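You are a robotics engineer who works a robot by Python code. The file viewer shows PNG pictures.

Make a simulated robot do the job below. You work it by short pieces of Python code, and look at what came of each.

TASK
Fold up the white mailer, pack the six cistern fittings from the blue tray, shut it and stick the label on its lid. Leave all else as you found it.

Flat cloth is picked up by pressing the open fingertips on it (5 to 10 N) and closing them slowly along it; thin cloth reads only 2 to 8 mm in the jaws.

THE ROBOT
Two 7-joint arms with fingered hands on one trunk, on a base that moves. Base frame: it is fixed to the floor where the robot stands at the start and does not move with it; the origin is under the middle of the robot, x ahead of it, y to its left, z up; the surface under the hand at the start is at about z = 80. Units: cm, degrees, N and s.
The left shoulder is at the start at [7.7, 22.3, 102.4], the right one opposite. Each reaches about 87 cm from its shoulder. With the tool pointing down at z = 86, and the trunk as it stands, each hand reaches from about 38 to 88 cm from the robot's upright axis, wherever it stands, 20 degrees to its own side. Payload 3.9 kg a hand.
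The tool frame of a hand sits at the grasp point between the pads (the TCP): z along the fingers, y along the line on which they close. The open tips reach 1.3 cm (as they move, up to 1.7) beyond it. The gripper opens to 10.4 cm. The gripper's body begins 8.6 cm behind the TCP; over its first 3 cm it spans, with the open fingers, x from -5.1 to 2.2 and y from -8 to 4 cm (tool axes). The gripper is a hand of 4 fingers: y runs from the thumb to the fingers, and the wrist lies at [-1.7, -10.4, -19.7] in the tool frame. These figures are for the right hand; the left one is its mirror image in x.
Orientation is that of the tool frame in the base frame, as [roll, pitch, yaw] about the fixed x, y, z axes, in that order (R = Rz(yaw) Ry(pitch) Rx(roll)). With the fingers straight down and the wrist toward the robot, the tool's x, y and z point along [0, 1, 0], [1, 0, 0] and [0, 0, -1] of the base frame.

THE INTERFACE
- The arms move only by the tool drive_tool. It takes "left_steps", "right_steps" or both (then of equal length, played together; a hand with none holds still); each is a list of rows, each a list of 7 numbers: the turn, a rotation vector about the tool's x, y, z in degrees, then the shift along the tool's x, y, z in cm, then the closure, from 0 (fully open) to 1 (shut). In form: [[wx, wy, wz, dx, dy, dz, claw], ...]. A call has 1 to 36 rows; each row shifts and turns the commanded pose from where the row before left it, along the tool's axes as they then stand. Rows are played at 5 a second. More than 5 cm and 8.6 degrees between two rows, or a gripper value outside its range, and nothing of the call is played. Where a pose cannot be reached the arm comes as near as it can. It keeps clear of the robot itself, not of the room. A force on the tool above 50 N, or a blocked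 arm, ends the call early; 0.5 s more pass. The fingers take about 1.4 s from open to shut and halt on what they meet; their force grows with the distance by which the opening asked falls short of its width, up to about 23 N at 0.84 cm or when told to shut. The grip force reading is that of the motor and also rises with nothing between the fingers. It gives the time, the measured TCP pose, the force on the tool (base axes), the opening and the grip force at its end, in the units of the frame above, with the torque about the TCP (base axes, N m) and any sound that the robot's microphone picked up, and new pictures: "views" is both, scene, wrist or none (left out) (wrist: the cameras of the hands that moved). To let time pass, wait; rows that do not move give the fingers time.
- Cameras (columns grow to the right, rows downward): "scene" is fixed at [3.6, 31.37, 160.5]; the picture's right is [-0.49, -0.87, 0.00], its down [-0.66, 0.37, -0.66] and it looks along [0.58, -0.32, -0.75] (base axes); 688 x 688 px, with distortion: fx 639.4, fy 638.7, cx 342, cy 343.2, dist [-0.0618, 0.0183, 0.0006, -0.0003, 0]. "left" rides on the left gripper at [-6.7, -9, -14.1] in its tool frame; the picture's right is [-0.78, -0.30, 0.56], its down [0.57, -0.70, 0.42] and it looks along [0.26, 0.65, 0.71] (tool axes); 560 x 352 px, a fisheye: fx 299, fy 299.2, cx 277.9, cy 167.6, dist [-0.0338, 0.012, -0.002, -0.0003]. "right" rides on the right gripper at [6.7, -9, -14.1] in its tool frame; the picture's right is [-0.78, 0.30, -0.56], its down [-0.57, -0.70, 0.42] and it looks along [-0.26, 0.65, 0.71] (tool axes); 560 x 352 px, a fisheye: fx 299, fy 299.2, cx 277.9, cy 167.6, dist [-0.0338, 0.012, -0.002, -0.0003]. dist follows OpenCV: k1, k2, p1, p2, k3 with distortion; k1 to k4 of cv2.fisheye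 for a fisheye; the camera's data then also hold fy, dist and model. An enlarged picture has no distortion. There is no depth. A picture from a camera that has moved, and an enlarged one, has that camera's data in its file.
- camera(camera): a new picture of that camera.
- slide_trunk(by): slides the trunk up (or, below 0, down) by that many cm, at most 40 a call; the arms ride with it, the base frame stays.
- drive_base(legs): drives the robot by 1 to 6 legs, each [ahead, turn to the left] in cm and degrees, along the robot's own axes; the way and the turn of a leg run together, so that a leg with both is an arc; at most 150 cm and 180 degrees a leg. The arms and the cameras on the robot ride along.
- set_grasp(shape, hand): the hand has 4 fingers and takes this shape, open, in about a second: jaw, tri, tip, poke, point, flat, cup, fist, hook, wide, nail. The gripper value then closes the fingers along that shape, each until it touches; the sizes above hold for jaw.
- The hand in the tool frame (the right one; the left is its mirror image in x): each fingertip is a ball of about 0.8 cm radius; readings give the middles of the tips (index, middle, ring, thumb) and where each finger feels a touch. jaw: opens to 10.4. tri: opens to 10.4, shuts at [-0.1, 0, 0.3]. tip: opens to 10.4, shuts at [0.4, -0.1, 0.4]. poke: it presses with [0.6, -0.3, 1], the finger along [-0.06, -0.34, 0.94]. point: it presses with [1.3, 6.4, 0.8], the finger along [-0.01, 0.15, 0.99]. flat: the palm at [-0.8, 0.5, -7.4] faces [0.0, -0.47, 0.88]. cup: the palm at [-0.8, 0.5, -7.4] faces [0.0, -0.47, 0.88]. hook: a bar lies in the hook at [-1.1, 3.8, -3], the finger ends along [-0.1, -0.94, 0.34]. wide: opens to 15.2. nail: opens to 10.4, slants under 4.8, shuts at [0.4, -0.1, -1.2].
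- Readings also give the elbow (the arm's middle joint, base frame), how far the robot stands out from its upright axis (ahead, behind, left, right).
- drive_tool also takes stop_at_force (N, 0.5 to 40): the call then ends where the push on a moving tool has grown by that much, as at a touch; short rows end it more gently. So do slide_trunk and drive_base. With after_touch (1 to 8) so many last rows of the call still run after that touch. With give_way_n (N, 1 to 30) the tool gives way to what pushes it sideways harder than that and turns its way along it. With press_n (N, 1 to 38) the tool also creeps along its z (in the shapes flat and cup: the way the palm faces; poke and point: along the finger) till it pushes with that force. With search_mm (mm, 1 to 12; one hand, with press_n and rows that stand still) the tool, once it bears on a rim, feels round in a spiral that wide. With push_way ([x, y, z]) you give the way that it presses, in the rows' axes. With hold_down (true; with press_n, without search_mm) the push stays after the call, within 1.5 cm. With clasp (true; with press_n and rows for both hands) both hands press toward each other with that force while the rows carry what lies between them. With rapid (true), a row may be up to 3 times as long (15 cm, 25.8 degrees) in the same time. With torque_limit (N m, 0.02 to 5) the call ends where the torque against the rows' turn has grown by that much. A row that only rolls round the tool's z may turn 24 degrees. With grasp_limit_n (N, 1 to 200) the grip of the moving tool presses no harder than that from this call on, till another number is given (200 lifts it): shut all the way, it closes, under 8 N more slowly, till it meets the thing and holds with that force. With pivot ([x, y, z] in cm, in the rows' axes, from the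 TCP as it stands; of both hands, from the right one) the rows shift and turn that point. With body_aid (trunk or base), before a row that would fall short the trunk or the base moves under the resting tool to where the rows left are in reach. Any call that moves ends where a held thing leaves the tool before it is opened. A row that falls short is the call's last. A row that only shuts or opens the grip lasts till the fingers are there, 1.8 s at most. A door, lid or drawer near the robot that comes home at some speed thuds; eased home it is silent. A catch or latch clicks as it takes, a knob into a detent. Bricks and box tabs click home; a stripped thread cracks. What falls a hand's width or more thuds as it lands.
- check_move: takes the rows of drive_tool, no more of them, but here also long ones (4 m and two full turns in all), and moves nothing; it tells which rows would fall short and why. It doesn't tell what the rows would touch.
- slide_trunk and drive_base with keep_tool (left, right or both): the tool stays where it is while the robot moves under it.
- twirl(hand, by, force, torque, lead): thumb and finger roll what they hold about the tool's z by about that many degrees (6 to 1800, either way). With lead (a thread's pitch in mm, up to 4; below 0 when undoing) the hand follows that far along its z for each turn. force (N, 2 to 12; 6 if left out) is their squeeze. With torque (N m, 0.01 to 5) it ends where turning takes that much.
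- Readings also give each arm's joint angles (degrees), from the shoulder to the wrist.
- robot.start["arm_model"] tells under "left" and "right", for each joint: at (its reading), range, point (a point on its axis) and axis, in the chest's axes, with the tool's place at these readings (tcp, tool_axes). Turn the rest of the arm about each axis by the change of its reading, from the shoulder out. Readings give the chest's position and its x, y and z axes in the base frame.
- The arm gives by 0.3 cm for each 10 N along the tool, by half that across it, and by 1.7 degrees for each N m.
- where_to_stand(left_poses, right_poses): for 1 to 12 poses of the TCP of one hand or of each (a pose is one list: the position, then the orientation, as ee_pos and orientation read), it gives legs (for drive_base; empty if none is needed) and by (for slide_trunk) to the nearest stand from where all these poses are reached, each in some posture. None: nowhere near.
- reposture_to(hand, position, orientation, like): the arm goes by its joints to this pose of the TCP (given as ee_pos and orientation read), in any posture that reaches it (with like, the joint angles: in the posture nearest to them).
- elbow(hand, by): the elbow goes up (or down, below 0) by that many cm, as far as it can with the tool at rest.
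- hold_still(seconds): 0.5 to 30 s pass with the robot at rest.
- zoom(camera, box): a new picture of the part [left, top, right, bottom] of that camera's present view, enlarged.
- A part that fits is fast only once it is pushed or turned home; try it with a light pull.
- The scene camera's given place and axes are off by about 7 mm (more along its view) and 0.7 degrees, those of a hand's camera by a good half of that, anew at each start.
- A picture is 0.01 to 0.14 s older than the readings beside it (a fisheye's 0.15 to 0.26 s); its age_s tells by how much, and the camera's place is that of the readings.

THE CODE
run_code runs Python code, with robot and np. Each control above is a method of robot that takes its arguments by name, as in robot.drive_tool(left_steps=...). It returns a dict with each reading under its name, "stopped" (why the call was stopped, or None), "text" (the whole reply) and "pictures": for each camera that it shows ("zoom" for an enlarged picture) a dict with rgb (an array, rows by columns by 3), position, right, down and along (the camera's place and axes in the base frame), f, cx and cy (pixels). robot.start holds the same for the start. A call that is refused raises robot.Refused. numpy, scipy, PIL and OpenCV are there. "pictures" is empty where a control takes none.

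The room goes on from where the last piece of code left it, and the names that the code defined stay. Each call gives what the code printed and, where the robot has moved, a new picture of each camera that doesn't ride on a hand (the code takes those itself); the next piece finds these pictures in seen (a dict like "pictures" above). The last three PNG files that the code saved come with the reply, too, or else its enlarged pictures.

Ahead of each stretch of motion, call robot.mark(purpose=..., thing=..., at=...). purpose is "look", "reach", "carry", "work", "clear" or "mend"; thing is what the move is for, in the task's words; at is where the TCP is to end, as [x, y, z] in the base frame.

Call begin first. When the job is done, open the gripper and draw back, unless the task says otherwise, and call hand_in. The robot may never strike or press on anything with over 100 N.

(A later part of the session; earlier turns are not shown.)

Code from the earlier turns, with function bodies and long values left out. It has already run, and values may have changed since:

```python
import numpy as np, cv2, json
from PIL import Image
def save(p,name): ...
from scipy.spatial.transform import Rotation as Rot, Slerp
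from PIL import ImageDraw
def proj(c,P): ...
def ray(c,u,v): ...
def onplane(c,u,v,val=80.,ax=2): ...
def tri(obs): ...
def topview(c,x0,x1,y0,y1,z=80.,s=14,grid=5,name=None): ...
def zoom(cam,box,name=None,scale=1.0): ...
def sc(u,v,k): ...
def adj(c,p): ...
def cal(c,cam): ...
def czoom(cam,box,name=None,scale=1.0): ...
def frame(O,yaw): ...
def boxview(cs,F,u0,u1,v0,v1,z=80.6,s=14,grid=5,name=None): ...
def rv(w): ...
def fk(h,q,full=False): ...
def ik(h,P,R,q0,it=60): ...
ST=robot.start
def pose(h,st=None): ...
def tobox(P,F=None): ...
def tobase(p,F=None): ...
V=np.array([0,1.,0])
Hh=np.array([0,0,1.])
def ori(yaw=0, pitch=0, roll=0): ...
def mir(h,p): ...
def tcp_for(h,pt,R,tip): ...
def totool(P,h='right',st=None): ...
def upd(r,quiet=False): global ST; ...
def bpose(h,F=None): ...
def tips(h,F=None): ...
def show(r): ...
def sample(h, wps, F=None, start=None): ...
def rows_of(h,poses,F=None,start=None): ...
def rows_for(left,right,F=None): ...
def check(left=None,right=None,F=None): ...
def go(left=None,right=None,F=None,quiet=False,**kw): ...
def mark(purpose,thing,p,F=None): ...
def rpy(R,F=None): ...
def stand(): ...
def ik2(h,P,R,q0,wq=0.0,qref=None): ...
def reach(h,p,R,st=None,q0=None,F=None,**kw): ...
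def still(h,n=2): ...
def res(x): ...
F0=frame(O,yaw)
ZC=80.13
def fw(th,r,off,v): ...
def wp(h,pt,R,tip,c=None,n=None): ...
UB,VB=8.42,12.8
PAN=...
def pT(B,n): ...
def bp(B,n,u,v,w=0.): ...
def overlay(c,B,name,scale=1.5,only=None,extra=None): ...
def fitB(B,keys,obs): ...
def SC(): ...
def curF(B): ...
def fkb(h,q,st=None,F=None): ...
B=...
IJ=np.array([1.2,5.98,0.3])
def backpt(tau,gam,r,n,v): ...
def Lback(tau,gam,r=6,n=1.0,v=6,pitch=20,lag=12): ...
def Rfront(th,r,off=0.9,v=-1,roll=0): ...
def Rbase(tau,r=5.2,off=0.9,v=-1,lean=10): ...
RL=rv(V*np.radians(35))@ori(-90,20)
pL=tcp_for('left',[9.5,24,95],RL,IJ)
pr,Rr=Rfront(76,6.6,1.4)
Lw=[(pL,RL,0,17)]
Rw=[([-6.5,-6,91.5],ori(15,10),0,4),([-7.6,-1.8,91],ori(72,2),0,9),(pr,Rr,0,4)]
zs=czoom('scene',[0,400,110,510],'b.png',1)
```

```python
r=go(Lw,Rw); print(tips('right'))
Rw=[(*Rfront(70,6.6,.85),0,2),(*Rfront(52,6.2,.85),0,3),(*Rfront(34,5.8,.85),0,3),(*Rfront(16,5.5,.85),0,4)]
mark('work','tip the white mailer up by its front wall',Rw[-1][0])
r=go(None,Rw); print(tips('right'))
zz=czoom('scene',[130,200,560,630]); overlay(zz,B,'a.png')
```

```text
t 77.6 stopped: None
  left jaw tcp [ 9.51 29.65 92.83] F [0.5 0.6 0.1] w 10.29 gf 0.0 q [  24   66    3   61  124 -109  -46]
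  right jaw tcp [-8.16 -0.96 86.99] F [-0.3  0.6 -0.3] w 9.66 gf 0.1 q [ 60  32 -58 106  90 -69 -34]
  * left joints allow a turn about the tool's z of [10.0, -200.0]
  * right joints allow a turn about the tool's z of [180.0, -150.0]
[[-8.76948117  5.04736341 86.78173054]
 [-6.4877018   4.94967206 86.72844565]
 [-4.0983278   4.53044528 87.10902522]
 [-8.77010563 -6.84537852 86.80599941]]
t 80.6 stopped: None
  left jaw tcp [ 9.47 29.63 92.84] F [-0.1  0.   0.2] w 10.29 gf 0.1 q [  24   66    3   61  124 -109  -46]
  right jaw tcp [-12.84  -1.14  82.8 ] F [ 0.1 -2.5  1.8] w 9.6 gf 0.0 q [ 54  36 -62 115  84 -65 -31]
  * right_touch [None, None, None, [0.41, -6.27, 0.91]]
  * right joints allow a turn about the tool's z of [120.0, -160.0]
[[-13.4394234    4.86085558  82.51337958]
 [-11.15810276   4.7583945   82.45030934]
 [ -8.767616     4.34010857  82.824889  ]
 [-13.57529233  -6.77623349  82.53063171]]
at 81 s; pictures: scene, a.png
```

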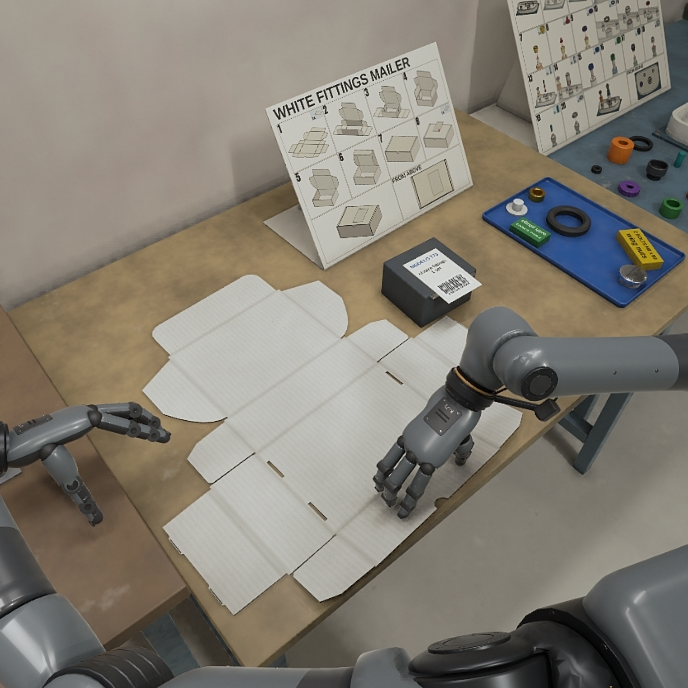

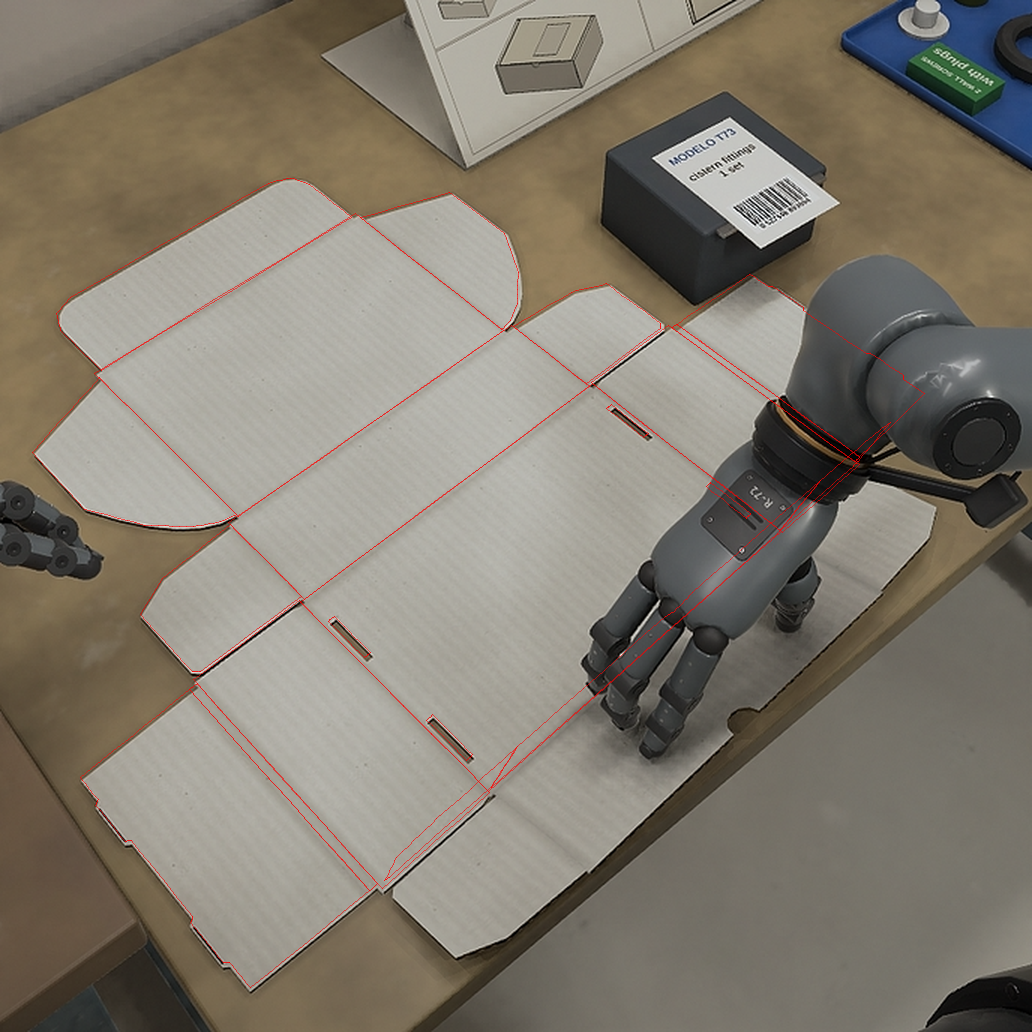

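```python
r=upd(robot.hold_still(seconds=1.0)); print(r['right_torque'])
za=czoom('left',[200,0,560,352],'a.png',1.8)
zb=czoom('right',[0,0,330,352],'b.png',1.8)
```

```text
t 83.9 stopped: None
  left jaw tcp [ 9.47 29.64 92.83] F [-0.5 -0.1  0. ] w 10.29 gf 0.0 q [  24   66    3   61  124 -109  -46]
  right jaw tcp [-12.92  -1.19  82.7 ] F [ 0.  -1.   1.2] w 9.24 gf 0.1 q [ 54  36 -62 115  84 -65 -31]
  * left_mean force [-0.09, 0.07, 0.11]
  * right_mean force [-0.05, -0.28, 1.71]
  * right_touch [None, None, None, [0.35, -6.3, 0.85]]
[-0.09, 0.01, 0.01]
at 85 s; pictures: scene, a.png, b.png
```

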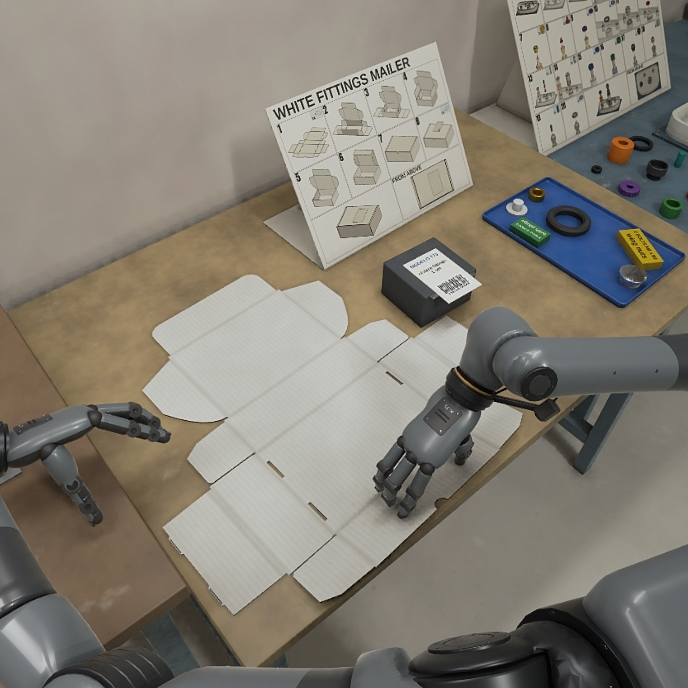

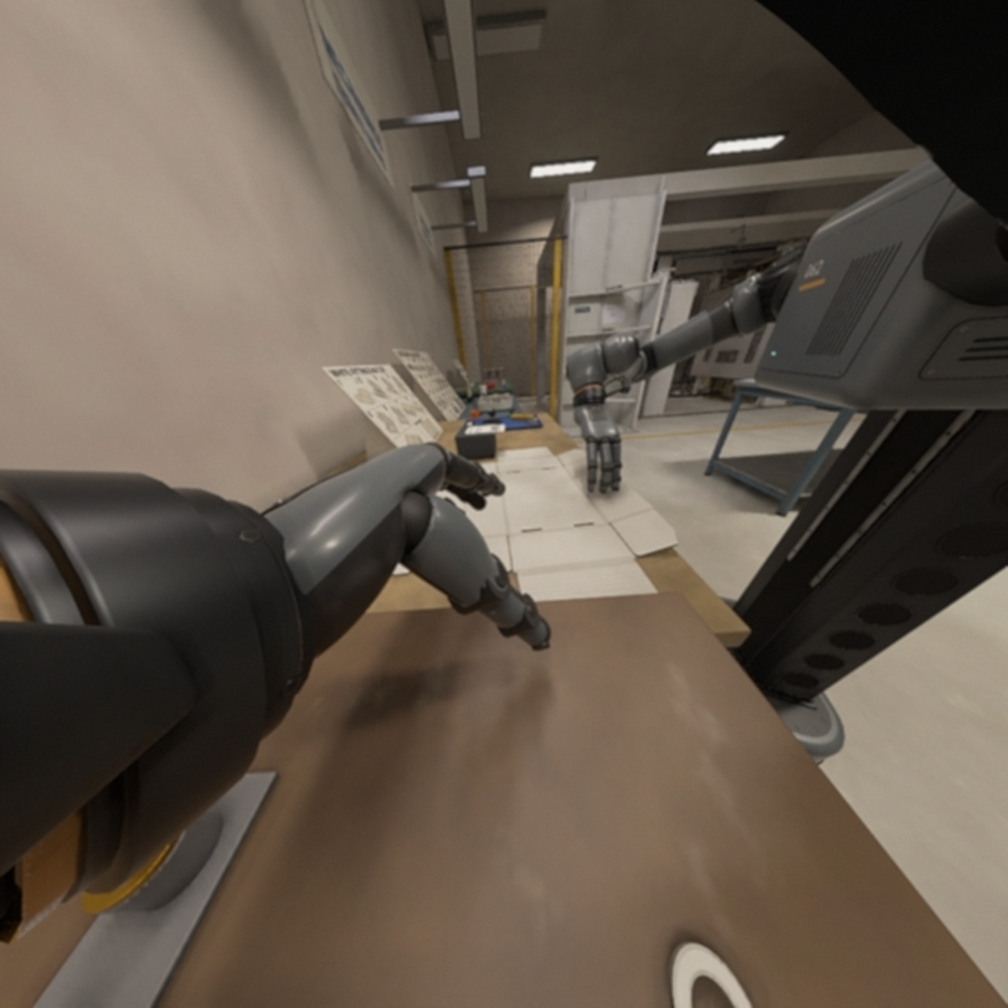

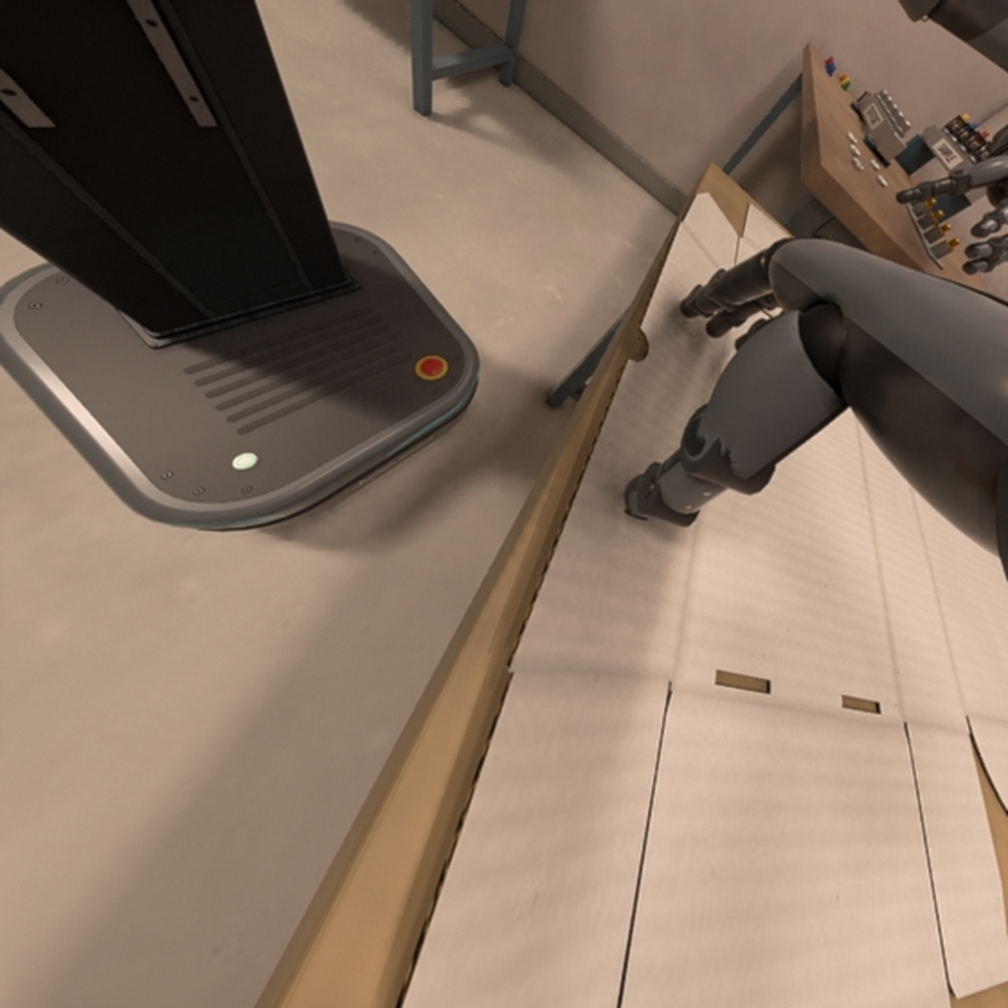

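```python
pf,Rf=Rfront(76,1.2,1.1); print(pf)
Rw=[([-10.5,-1.1,83.6],Rf,0,3),([-6.6,-1.1,81.9],Rf,0,4)]
mark('mend','white mailer front wall',Rw[-1][0])
r=go(None,Rw); print(tips('right'))
zz=czoom('scene',[130,200,560,630]); overlay(zz,B,'a.png')
za=czoom('left',[300,120,460,280]); overlay(za,B,'b.png',1.8)
```

```text
[-7.04631164 -1.06323873 81.77043697]
t 86.7 stopped: None
  left jaw tcp [ 9.49 29.65 92.82] F [-0.2 -0.4 -1.2] w 10.29 gf 0.0 q [  24   66    3   61  124 -109  -46]
  right jaw tcp [-6.58 -1.06 81.93] F [ 0.2 -0.   0.2] w 9.63 gf 0.0 q [ 58  28 -61  98  87 -66 -39]
  * right joints allow a turn about the tool's z of [140.0, -150.0]
[[-7.2066984   4.94523387 81.70319398]
 [-4.92486775  4.8513349  81.64547193]
 [-2.53397901  4.43752246 82.02244715]
 [-7.15051922 -6.9898653  81.69600346]]
at 88 s; pictures: scene, a.png, b.png
```

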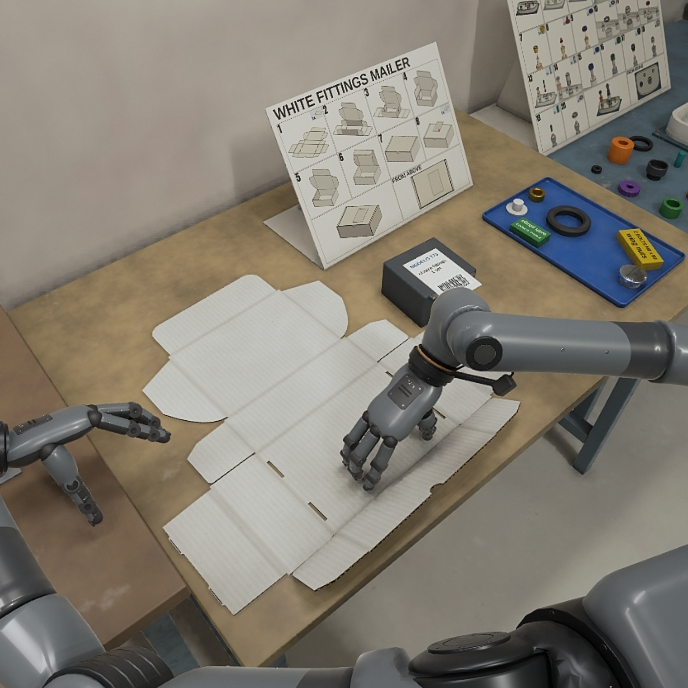

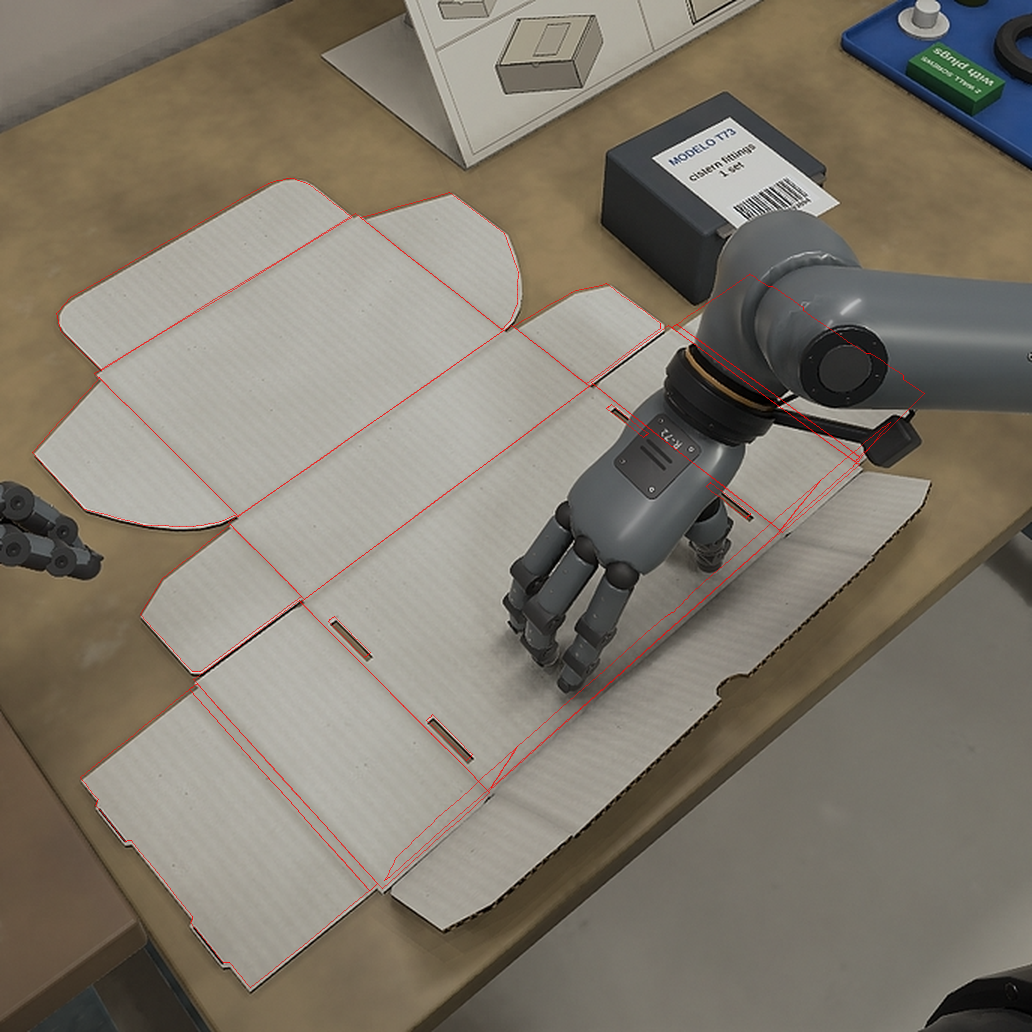

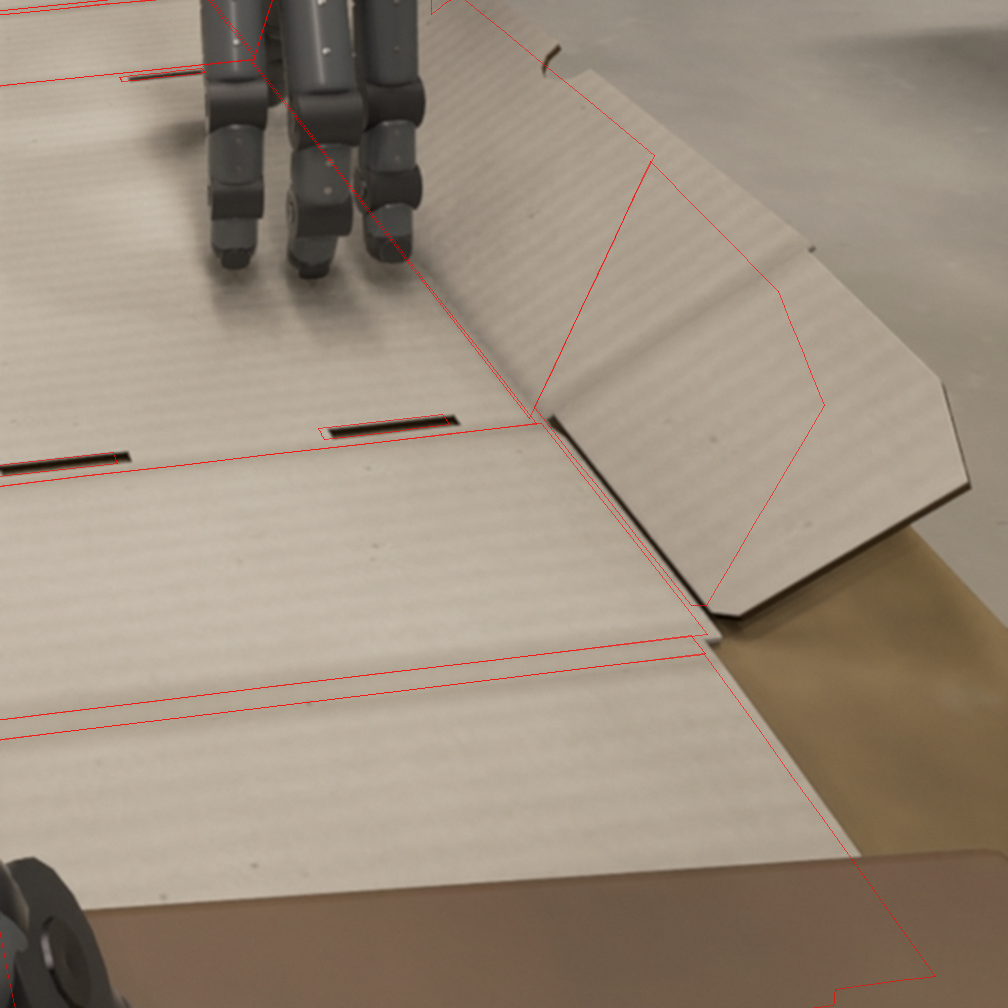

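```python
B['front']=35
B=fitB(B,['u','v','yaw','front'],[(zz,1.5,'dustL',29.6,18.6,33,456),(zz,1.5,'dustR',29.6,-18.6,455,194),(zz,1.5,'ebR',14.4,-20.45,610,285),(zz,1.5,'inL',7.88,28.93,81,780),(zz,1.5,'inL',-7.88,28.93,251,991),
 (zz,1.5,'efL',-14.5,20.45,446,930),(zz,1.5,'efR',-14.5,-20.45,930,481),(zz,1.5,'front',-16.28,1.1,719,703),(zz,1.5,'front',-16.28,-1.1,750,677)])
FB=curF(B); overlay(za,B,'b.png',1.8)
```

```text
{'u': 1.36, 'v': 0.28, 'yaw': 3.46, 'front': 35.39} res [1.1 1.8 1.  0.1 0.3 1.1 0.6 2.7 0.6]
at 88 s; pictures: b.png
```

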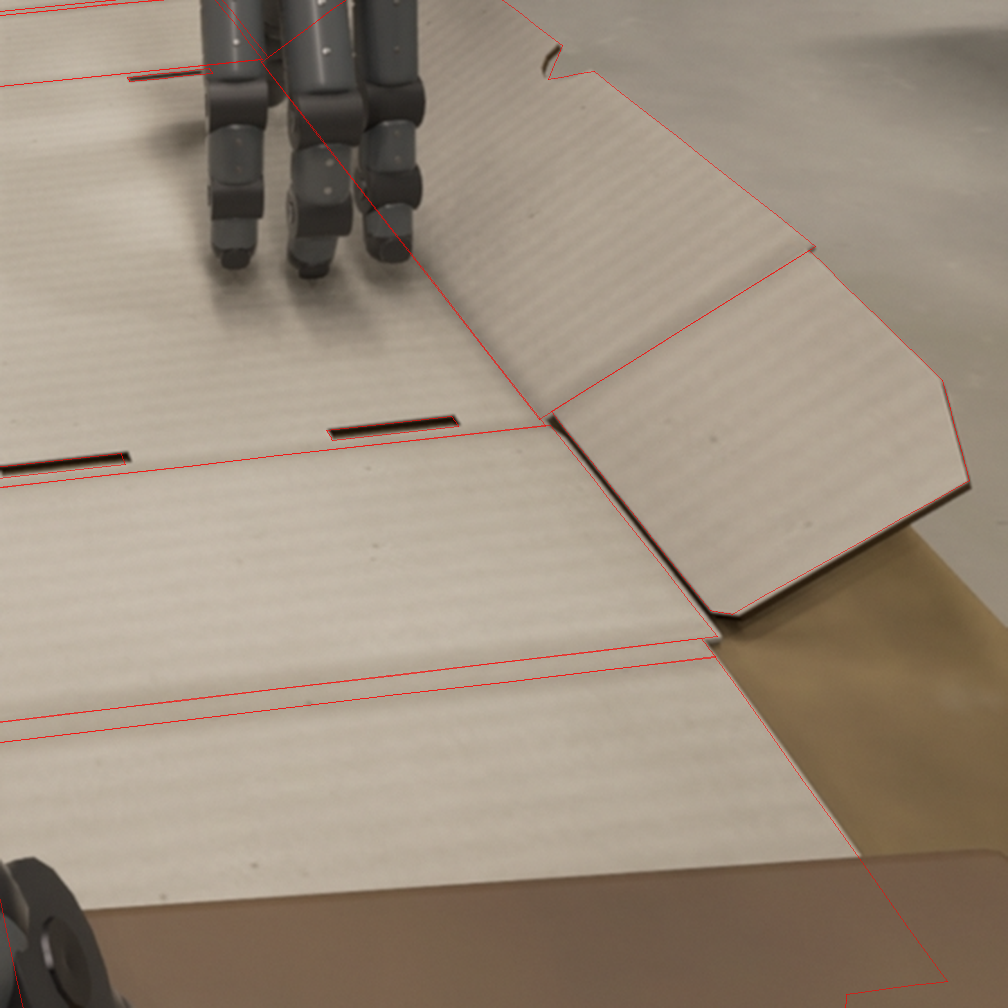

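```python
def two_link(a,tip,l1,l2,bend):
    d=tip-a; L=min(np.linalg.norm(d),l1+l2-1e-3); e=d/np.linalg.norm(d); x=(l1*l1-l2*l2+L*L)/(2*L); hgt=np.sqrt(max(l1*l1-x*x,0))
    n=np.array([0,e[2],-e[1]]); n/=np.linalg.norm(n); return a+e*x+n*hgt*bend
def jaw_tips(c):
    y=6-5.2*c
    return np.array([[1.2-.5*c,y,.35],[-1.12,y,.4],[-3.5+.5*c,y,0.],[0,-y-.03,.15+.15*c]])
def hand_caps(h,c=0.,T=None):
    T=jaw_tips(c) if T is None else np.array([mir(h,t) for t in T]); C=[]
    for n,t,m in zip(('idx','mid','ring'),T[:3],([1.2,2.3,-8.6],[-1.15,2.5,-8.5],[-3.5,2.2,-8.8])):
        m=np.array(m); j=two_link(m,t,4.45,5.2,1); C+=[(n+'1',m,j,1.1),(n+'2',j,j+(t-j)*.55,1.0),(n+'T',j+(t-j)*.5,t,.82)]
    m=np.array([0,-2.7,-10.]); t=T[3]; j=two_link(m,t,4.95,5.75,-1); C+=[('th1',m,j,1.45),('th2',j,j+(t-j)*.58,1.05),('thT',j+(t-j)*.5,t,.85)]
    for x in (1.0,-1.3,-3.6): C.append(('palm',np.array([x,1.6,-9.]),np.array([x*.6-.6,-4.2,-12.2]),1.5))
    C+=[('flange',np.array([-1.7,-6.9,-15.]),np.array([-1.7,-10.4,-19.7]),3.5),('cam',np.array([6.9,-9.5,-14.7]),np.array([7.1,-10,-15.2]),1.9),('brk',np.array([1,-7,-15.]),np.array([6.9,-9.5,-14.9]),.9)]
    return [(n,mir(h,a),mir(h,b),r_) for n,a,b,r_ in C]
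def world_caps(h,p,R,c=0.,T=None,q=None,F=None,st=None):
    F=F or FB; M=F0[1].T@F[1]; P=tobox(tobase(p,F),F0); Q=M@R
    C=[(n,P+Q@a,P+Q@b,r_) for n,a,b,r_ in hand_caps(h,c,T)]
    if q is not None:
        x,y,hd,zc=st or stand(); Rc=rv(Hh*np.radians(hd)); _,_,pts,axs=fk(h,q,True)
        w=pts[5]; o=pts[4]+axs[4]*((w-pts[4])@axs[4]); f=lambda z: tobox(Rc@z+[x,y,zc],F0)
        C+=[('wrist',f(w),f(o),3.6),('fore',f(o),f(pts[4]),3.6)]
    return C
def spheres(C):
    S=[];N=[]
    for n,a,b,r_ in C:
        k=max(2,int(np.linalg.norm(b-a)/(r_*.6))+1)
        for t in np.linspace(0,1,k): S.append(np.r_[a+(b-a)*t,r_]); N.append(n)
    return np.array(S),N
from matplotlib.path import Path as MPath
```

```text
Traceback (most recent call last):
  File "code39", line 30, in <module>
    from matplotlib.path import Path as MPath
ModuleNotFoundError: No module named 'matplotlib'
at 88 s; pictures: none, as the robot has not moved
```

```python
def poly_dist(poly,X):
    A=np.array(poly,float); Bq=np.roll(A,-1,0); d=Bq-A
    t=np.clip(((X[:,None]-A)*d).sum(2)/np.maximum((d*d).sum(1),1e-9),0,1); D=np.linalg.norm(X[:,None]-(A+t[...,None]*d),axis=2).min(1)
    cr=((A[:,1]>X[:,None,1])!=(Bq[:,1]>X[:,None,1]))&(X[:,None,0]<d[:,0]*(X[:,None,1]-A[:,1])/np.where(np.abs(d[:,1])<1e-9,1e-9,d[:,1])+A[:,0])
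    return np.where(cr.sum(1)%2==1,0,D)
ROOM={'table':([-14.95,-83,76.5],[61,31,80.03]),'neigh':([-4.8,31.4,84],[70,120,88.1]),'disp':([11.2,-35.2,80],[22.8,-22.8,87.3]),'label':([7.6,-33.6,87.1],[20,-23.4,87.6]),'board':([33.4,-62,80],[55,-19,110]),'fixt':([20,41,88],[27,70,92.5])}
def clear(C,Bm,lim=1.0,skip=(),other=None):
    S,N=spheres(C); out={}
    def add(k,d):
        for i in np.where(d<lim)[0]:
            key=(N[i],k); out[key]=min(out.get(key,9),d[i])
    for n in PAN:
        if n in skip or n.startswith('strip'): continue
        R,t=pT(Bm,n); X=(S[:,:3]-t)@R; add(n,np.hypot(poly_dist(PAN[n][3],X[:,:2]),X[:,2])-S[:,3]-.08)
    for k,(lo,hi) in ROOM.items():
        if k in skip: continue
        add(k,np.linalg.norm(np.maximum(np.maximum(np.array(lo)-S[:,:3],S[:,:3]-np.array(hi)),0),axis=1)-S[:,3])
    if other is not None:
        S2,N2=spheres(other); add('OTHER',(np.linalg.norm(S[:,None,:3]-S2[None,:,:3],axis=2)-S2[None,:,3]).min(1)-S[:,3]-1)
    return ' '.join(f'{a}/{b}:{d:.1f}' for (a,b),d in sorted(out.items(),key=lambda z:z[1]))
def nowcaps(h):
    p,R=bpose(h); return world_caps(h,p,R,T=ST[h+'_fingertips'],q=np.array(ST[h+'_joint angles']))
def drawcaps(c,Cs,name,scale=1.5):
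    im=Image.fromarray(c['rgb']); im=im.resize((int(im.width*scale),int(im.height*scale)),Image.LANCZOS); d=ImageDraw.Draw(im,'RGBA')
    S,N=spheres(Cs); Pw=tobase(S[:,:3],F0); uv=(proj(c,Pw)+.5)*scale-.5; dep=(Pw-c['position'])@c['along']
    m=np.zeros((im.height,im.width),np.uint8)
    for q,s_,z in zip(uv,S,dep):
        if z>3: cv2.circle(m,(int(q[0]),int(q[1])),int(s_[3]*c['f']/z*scale),255,-1)
    A=np.array(im); A[cv2.Canny(m,50,100)>0]=(0,255,0); Image.fromarray(A).save(name)
s1=SC(); drawcaps(s1,nowcaps('left')+nowcaps('right'),'a.png')
zb=czoom('left',[280,60,480,260]); drawcaps(zb,nowcaps('right'),'b.png',1.6)
te=czoom('scene',[230,590,330,688]); boxview([te],F0,-18,-10,18,34,80.03,60,1,'c.png')
```

```text
at 91 s; pictures: a.png, b.png, c.png
```

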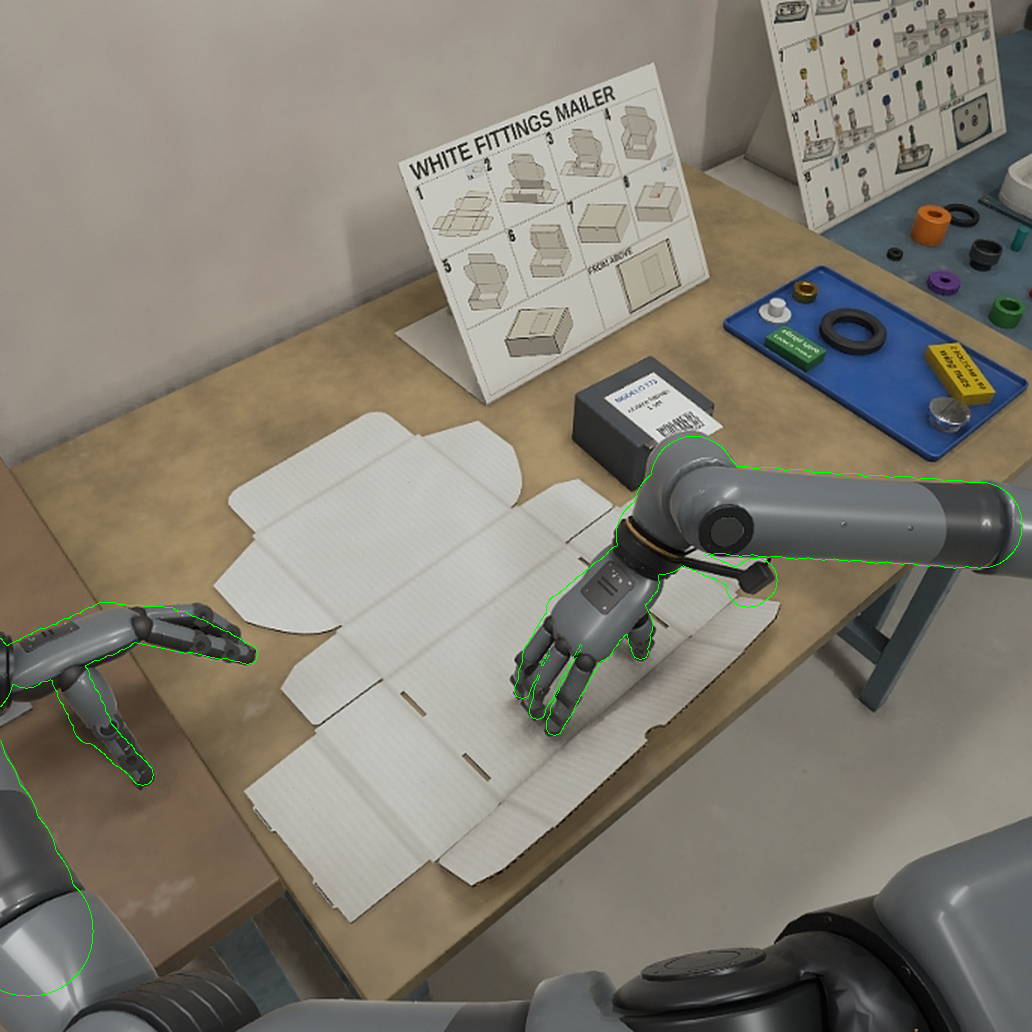

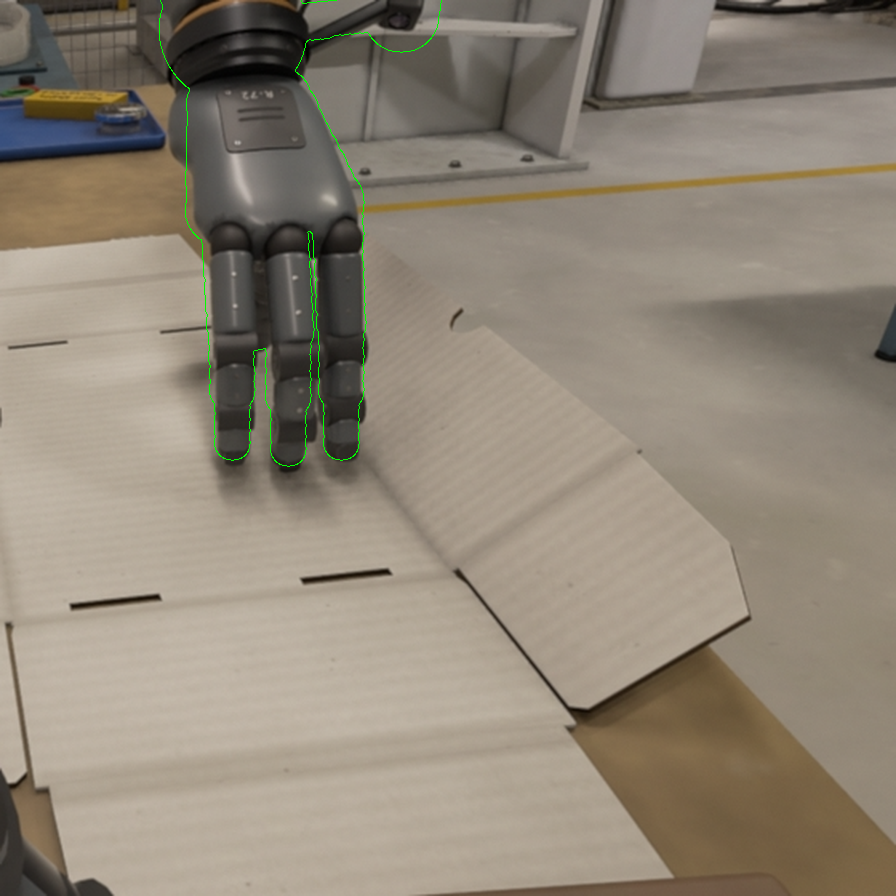

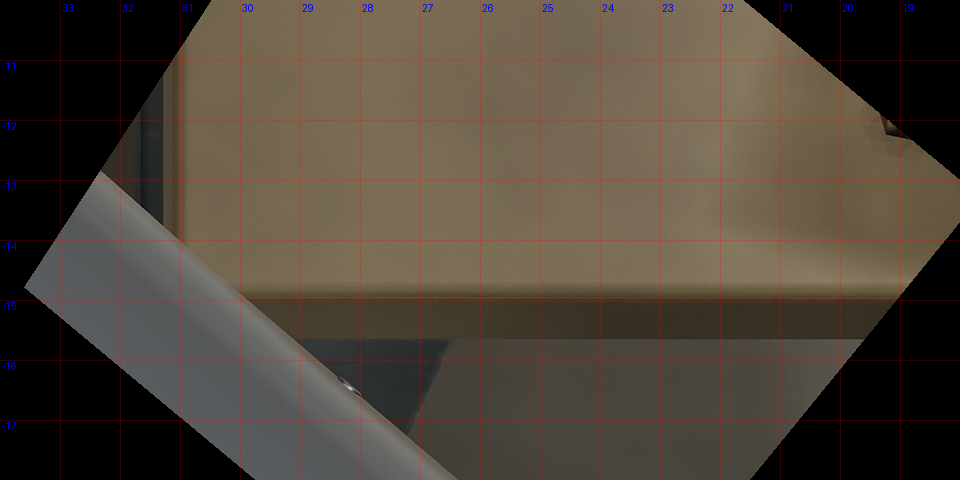

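```python
UE=-14.92
def tilted(Bf,tau):
    b=dict(Bf); d=Bf['u']-UE; a=np.radians(tau); b['u']=UE+d*np.cos(a)-.1*np.sin(a); b['z']=d*np.sin(a)+.1*(np.cos(a)-1); b['pitch']=-tau; return b
def attach(Bm,n,p,R):
    Rn,t=pT(Bm,n); return Rn@np.asarray(p,float)+t,Rn@R
B2={**B,'u':-11.6,'v':-1.0,'yaw':0}
HOLD=(np.array([-3.8,-1.5,1.22]),ori(60,2))
def Lb(Bm,r=6,n=1.0,v=6,pitch=20,lag=12):
    R=rv(V*np.radians(90+lag))@ori(-90,pitch); return attach(Bm,'back',tcp_for('left',[UB+r,v,-n],R,IJ),R)
x,y,hd,zc=stand(); a=np.radians(hd); st2=(x-8*np.cos(a),y-8*np.sin(a),hd,zc)
def test(h,p,R,Bm,c=0,st=None,q0=None,F=None,name='',other=None,T=None,lim=.8,skip=()):
    F=F or F0; q0=np.array(ST[h+'_joint angles'] if q0 is None else q0,float)
    q,ep,er=reach(h,p,R,st,q0,F,qref=q0,wq=0.002); C=world_caps(h,p,R,c,T,q,F,st)
    print(h[0],name,np.round(p,1),np.round(q).astype(int),'' if ep<.1 and er<.5 else f'SHORT {ep:.1f} {er:.1f}','|',clear(C,Bm,lim,skip,other)); return q,C
for tau,beta in ((0,0),(30,-10),(55,-6),(55,0),(40,20),(20,55),(0,88),(0,116),(0,145)):
    Bm={**tilted(B2,tau),'back':beta}; print('tau',tau,'beta',beta); C=None
    if beta<140: q,C=test('right',*attach(Bm,'base',*HOLD),Bm,st=st2,skip=('base','table'))
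    if tau==55 and beta<0:
        for vv,rr,nn in ((23,8,2.5),(16,7,2.5),(10,6,2.2)): test('left',*Lb(Bm,rr,nn,vv,20,5),Bm,st=st2,name=str(vv))
    elif tau>30 or beta>0: test('left',*Lb(Bm,6 if beta<140 else 5.2,1,6,20 if beta<140 else 10,12 if beta<140 else 35),Bm,st=st2,other=C)
```

```text
tau 0 beta 0
r  [-15.4  -2.5  81.4] [ 43  39 -58 118  61 -60  -6]  | 
tau 30 beta -10
r  [-16.   -2.5  80.9] [ 11  32 -50 128  26 -48 -26]  | 
tau 55 beta -6
r  [-16.3  -2.5  80.4] [ -8  28 -48 126  20 -21 -54]  | 
l 23 [-1.6 27.7 92. ] [  24   69  -10   68  137 -104  -39]  | 
l 16 [-2.2 20.7 91.3] [ 23  63  -8  78 132 -97 -32]  | 
l 10 [-3.1 14.7 90.7] [ 23  58  -9  84 127 -91 -27]  | 
tau 55 beta 0
r  [-16.3  -2.5  80.4] [ -8  28 -48 126  20 -21 -54]  | 
l  [-4.5 10.7 92. ] [ 24  55  -9  90 125 -88 -21]  | idxT/back:0.1 idx2/back:0.3 idx2/lid:0.3 thT/ebL:0.4 idxT/lid:0.4 idx1/lid:0.6 th2/ebL:0.7
tau 40 beta 20
r  [-16.1  -2.5  80.7] [  3  30 -50 128  19 -38 -35]  | 
l  [-2.4 10.7 90.2] [ 26  54 -11  86 122 -87 -27]  | idxT/back:0.1 idx2/back:0.3 idx2/lid:0.3 thT/ebL:0.4 idxT/lid:0.4 idx1/lid:0.6 th2/ebL:0.7
tau 20 beta 55
r  [-15.8  -2.5  81.1] [ 20  34 -51 127  35 -55 -18]  | 
l  [-1.1 10.7 87.6] [ 22  54  -9  91 114 -81 -37]  | idxT/back:0.1 idx2/back:0.3 idx2/lid:0.3 thT/ebL:0.4 idxT/lid:0.4 idx1/lid:0.6 th2/ebL:0.7
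tau 0 beta 88
r  [-15.4  -2.5  81.4] [ 43  39 -58 118  61 -60  -6]  | 
l  [-1.2 10.7 84.1] [ 15  53  -7  99 106 -74 -46]  | idxT/back:0.1 idx2/back:0.3 idx2/lid:0.3 thT/ebL:0.4 idxT/lid:0.4 idx1/lid:0.6 th2/ebL:0.7
tau 0 beta 116
r  [-15.4  -2.5  81.4] [ 43  39 -58 118  61 -60  -6]  | 
l  [-3.3 10.7 84.5] [ -3  49   1 122  88 -61 -56]  | idxT/back:0.1 idx2/back:0.3 idx2/lid:0.3 thT/ebL:0.4 idxT/lid:0.4 idx1/lid:0.6 th2/ebL:0.7
tau 0 beta 145
l  [-5.5 10.9 83.6] [ -7  47  -2 131  67 -63 -48]  | thT/ebL:-0.1 idxT/back:0.1
at 91 s; pictures: none, as the robot has not moved
```

```python
FB=F0
pH,RH=attach(B,'base',*HOLD)
mark('reach','white mailer base',pH)
r=upd(robot.drive_base(legs=[[-8,0]],keep_tool='right'))
pL,RL=Lb({**tilted(B2,55),'back':-6},8.5,2.5,23.5,20,5)
Rw=[(pH+[-1,0,1.2],rv(Hh*np.radians(10))@RH,0,4),(pH+[0,0,.25],RH,0,3)]
Lw=[(pL,RL,0,7)]
check(Lw,Rw)
for P,R,c in sample('left',Lw)[::2]: print(clear(world_caps('left',P,R),B,1.5))
r=go(Lw,Rw)
```

```text
t 93.5 stopped: None
  left jaw tcp [ 1.84 33.34 92.84] F [ 0.2 -0.6  0. ] w 10.29 gf 0.1 q [  24   66    3   61  124 -109  -46]
  right jaw tcp [-4.79 -1.34 81.93] F [-0.5 -0.   0. ] w 9.63 gf 0.1 q [ 64  20 -58  76  93 -71 -53]
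left 7 rows; max step 1.13 max turn 2.21
right 7 rows; max step 0.58 max turn 4.32
every row is in reach
left fingertips at the last pose, as now bent (base frame): [[41.7, 25.0, 94.6], [43.3, 25.1, 92.9], [45.2, 25.6, 91.4], [37.8, 35.7, 91.0]]
right fingertips at the last pose, as now bent (base frame): [[45.4, 7.1, 81.5], [47.7, 6.5, 81.4], [49.9, 5.8, 81.8], [43.3, -4.7, 81.3]]




t 96.4 stopped: None
  left jaw tcp [-1.58 28.35 92.52] F [-0.5  0.1  0. ] w 10.29 gf 0.0 q [  22   63    1   69  128 -109  -35]
  right jaw tcp [-2.55 -1.41 81.64] F [-1.7  1.   1.1] w 9.63 gf 0.1 q [ 60  23 -60  84  78 -58 -24]
  * left joints allow a turn about the tool's z of [10.0, -190.0]
  * right joints allow a turn about the tool's z of [140.0, -50.0]
at 97 s; pictures: scene
```

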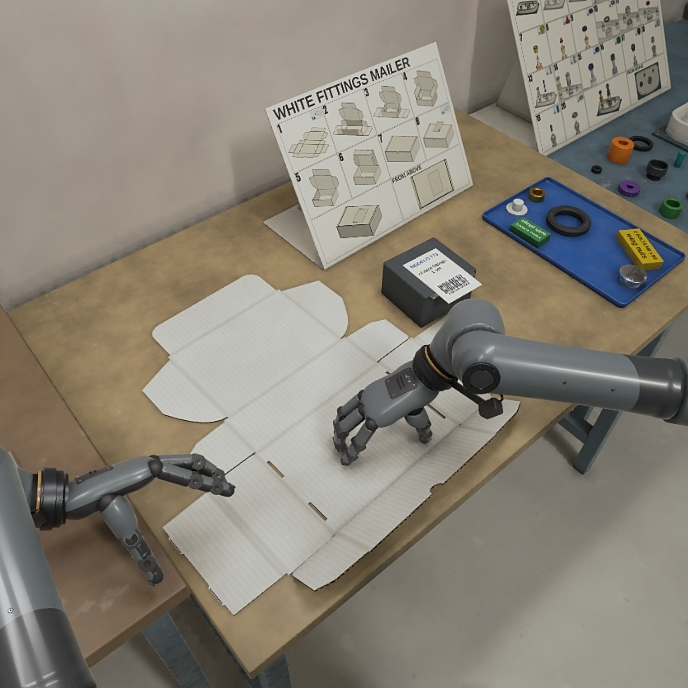

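```python
p0,R0_=bpose('right'); pH2,RH2=attach(B2,'base',*HOLD); pH2[2]=p0[2]
mark('work','slide the white mailer to the table edge',pH2)
r=upd(robot.drive_tool(right_steps=still('right',3),press_n=6))
p0,R0_=bpose('right'); pH2[2]=p0[2]
r=go(None,[(pH2,RH2,0,12)],press_n=6); print(tips('right'))
zz=czoom('scene',[150,280,550,680]); overlay(zz,B2,'a.png')
```

```text
t 97.7 stopped: None
  left jaw tcp [-1.64 28.32 92.53] F [-0.8  1.3 -0.8] w 10.29 gf 0.1 q [  22   63    1   69  128 -109  -35]
  right jaw tcp [-2.44 -1.35 81.27] F [-0.9 -1.8  5.6] w 9.62 gf 0.1 q [ 60  23 -60  83  78 -58 -25]
  * left_mean force [-0.03, 0.13, -0.4]
  * right_mean force [-0.01, -0.6, 3.14]
  * right_touch [None, [-0.98, 6.25, 1.23], None, [0.03, -6.07, 0.78]]
  * right joints allow a turn about the tool's z of [140.0, -50.0]
t 100.7 stopped: None
  left jaw tcp [-1.61 28.36 92.5 ] F [-0.   0.3 -0.6] w 10.29 gf 0.2 q [  22   63    1   69  128 -109  -35]
  right jaw tcp [-15.18  -2.39  81.35] F [ 1.1 -0.3  4.5] w 9.18 gf 0.0 q [ 46  41 -61 118  63 -58  -5]
  * right_touch [None, [-1.17, 6.27, 1.2], None, [0.16, -6.11, 0.91]]
  * right joints allow a turn about the tool's z of [110.0, -180.0]
[[-13.29257224   3.34663136  81.20157761]
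 [-11.24790174   2.32882712  81.15364964]
 [ -9.23876924   0.96998181  81.5365674 ]
 [-18.00476066  -7.18701896  81.12482377]]
at 101 s; pictures: scene, a.png
```

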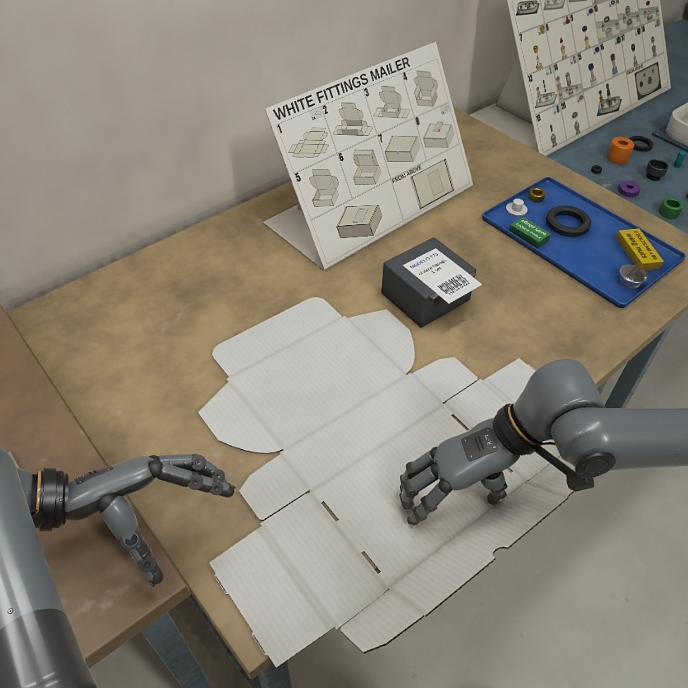

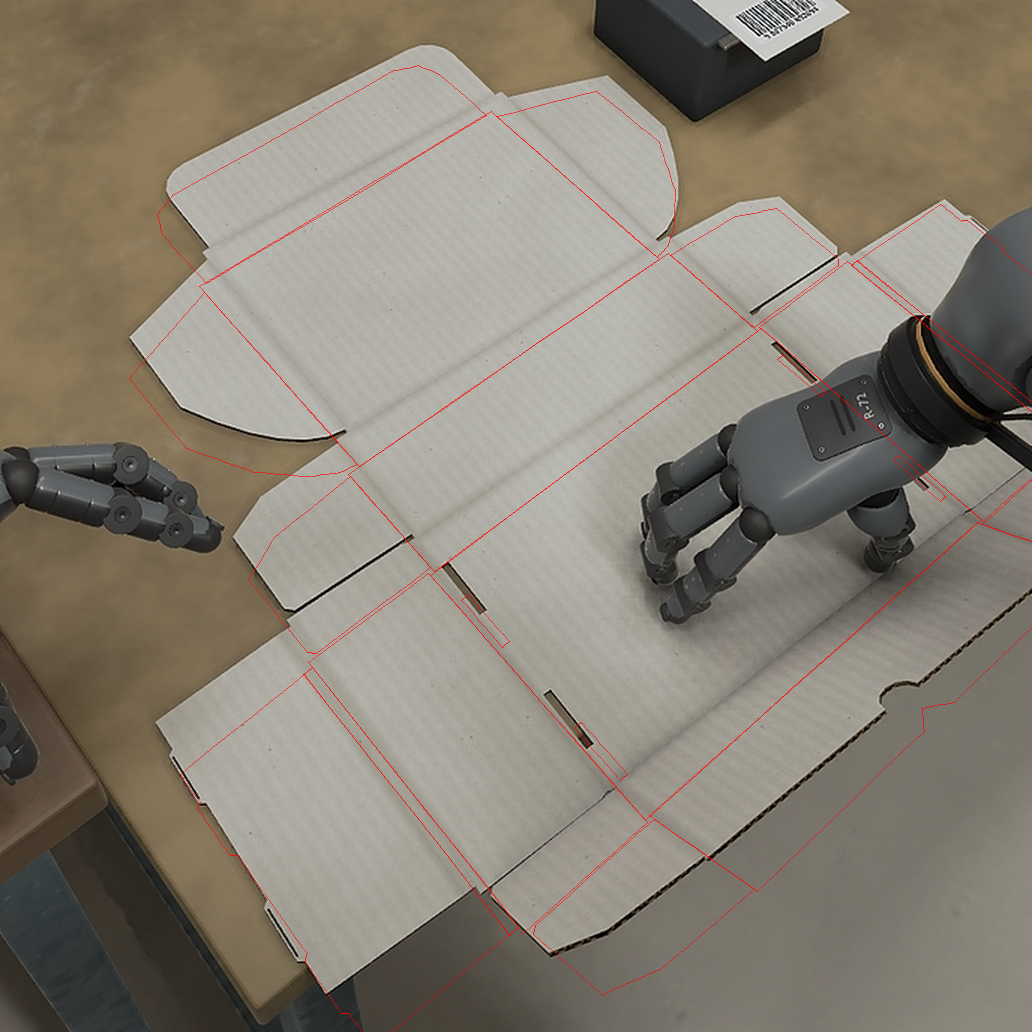

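```python
B=fitB(B2,['u','v','yaw','front'],[(zz,1.5,'dustL',29.6,18.6,130,338),(zz,1.5,'dustR',29.6,-18.6,607,75),(zz,1.5,'ebR',14.4,-20.45,780,197),(zz,1.5,'inL',7.88,28.93,156,722),(zz,1.5,'inL',-7.88,28.93,326,993),
 (zz,1.5,'efL',-14.5,20.45,553,953),(zz,1.5,'inR',7.88,-28.93,941,199),(zz,1.5,'front',-16.28,1.1,884,714),(zz,1.5,'front',-16.28,-1.1,917,686)])
print(tips('right',curF(B))); print(bpose('right',curF(B))[0])
```

```text
{'u': -9.95, 'v': -1.05, 'yaw': -2.87, 'front': 35.43} res [0.4 0.5 1.6 0.8 0.2 1.4 0.8 2.  1.2]
[[-3.5590127   4.22566563 81.20157761]
 [-1.46589645  3.31162663 81.15364964]
 [ 0.60882062  2.05519396 81.5365674 ]
 [-7.73729538 -6.53093525 81.12482377]]
[-5.15754987 -1.59874418 81.35      ]
at 101 s; pictures: none, as the robot has not moved
```

```python
EP=np.array([UE,0,80.03])
def about_edge(p,R,tau):
    Q=rv(-V*np.radians(tau)); return EP+Q@(np.asarray(p)-EP),Q@R
def tilted(Bf,tau):
    R,t=pT(Bf,'base'); t,R=about_edge(t,R,tau); e=Rot.from_matrix(R).as_euler('ZXY',degrees=True)
    return {**Bf,'u':t[0],'v':t[1],'z':t[2]-ZC,'yaw':e[0],'roll':e[1],'pitch':e[2]}
BF=dict(B); pF,RF=bpose('right')
for tau in (20,35,52): print(clear(nowcaps('left'),tilted(BF,tau),1.5))
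Rw=[(*about_edge(pF,RF,t),0,n) for t,n in ((0,1),(8,3),(22,3),(38,3),(52,4))]
check(None,Rw)
mark('work','tip the white mailer on the table edge',Rw[-1][0])
r=go(None,Rw,press_n=8); print(tips('right'))
Bt=tilted(BF,52)
zz=czoom('scene',[130,250,560,680]); overlay(zz,Bt,'a.png')
za=czoom('left',[180,0,520,340]); overlay(za,Bt,'b.png',1.8)
```

```text
right 14 rows; max step 0.13 max turn 5.65
every row is in reach
right fingertips at the last pose, as now bent (base frame): [[31.6, 3.3, 81.7], [33.2, 2.5, 83.3], [34.3, 1.4, 85.1], [30.8, -7.6, 77.8]]
t 106.3 stopped: None
  left jaw tcp [-1.65 28.33 92.62] F [ 0.7 -0.3  0.5] w 10.29 gf 0.1 q [  22   63    1   69  128 -110  -35]
  right jaw tcp [-16.42  -2.4   80.25] F [-5.   0.9  5.2] w 9.41 gf 0.1 q [  4  38 -58 122  -8 -16 -13]
  * right_touch [None, [-1.47, 6.31, 1.24], None, [0.23, -6.2, 0.84]]
  * right joints allow a turn about the tool's z of [50.0, -170.0]
[[-15.1094435    3.32046386  81.67149465]
 [-13.80632045   2.28759574  83.23800471]
 [-12.86442773   0.91388384  85.04229231]
 [-17.90525615  -7.24117592  77.77372648]]
at 107 s; pictures: scene, a.png, b.png
```

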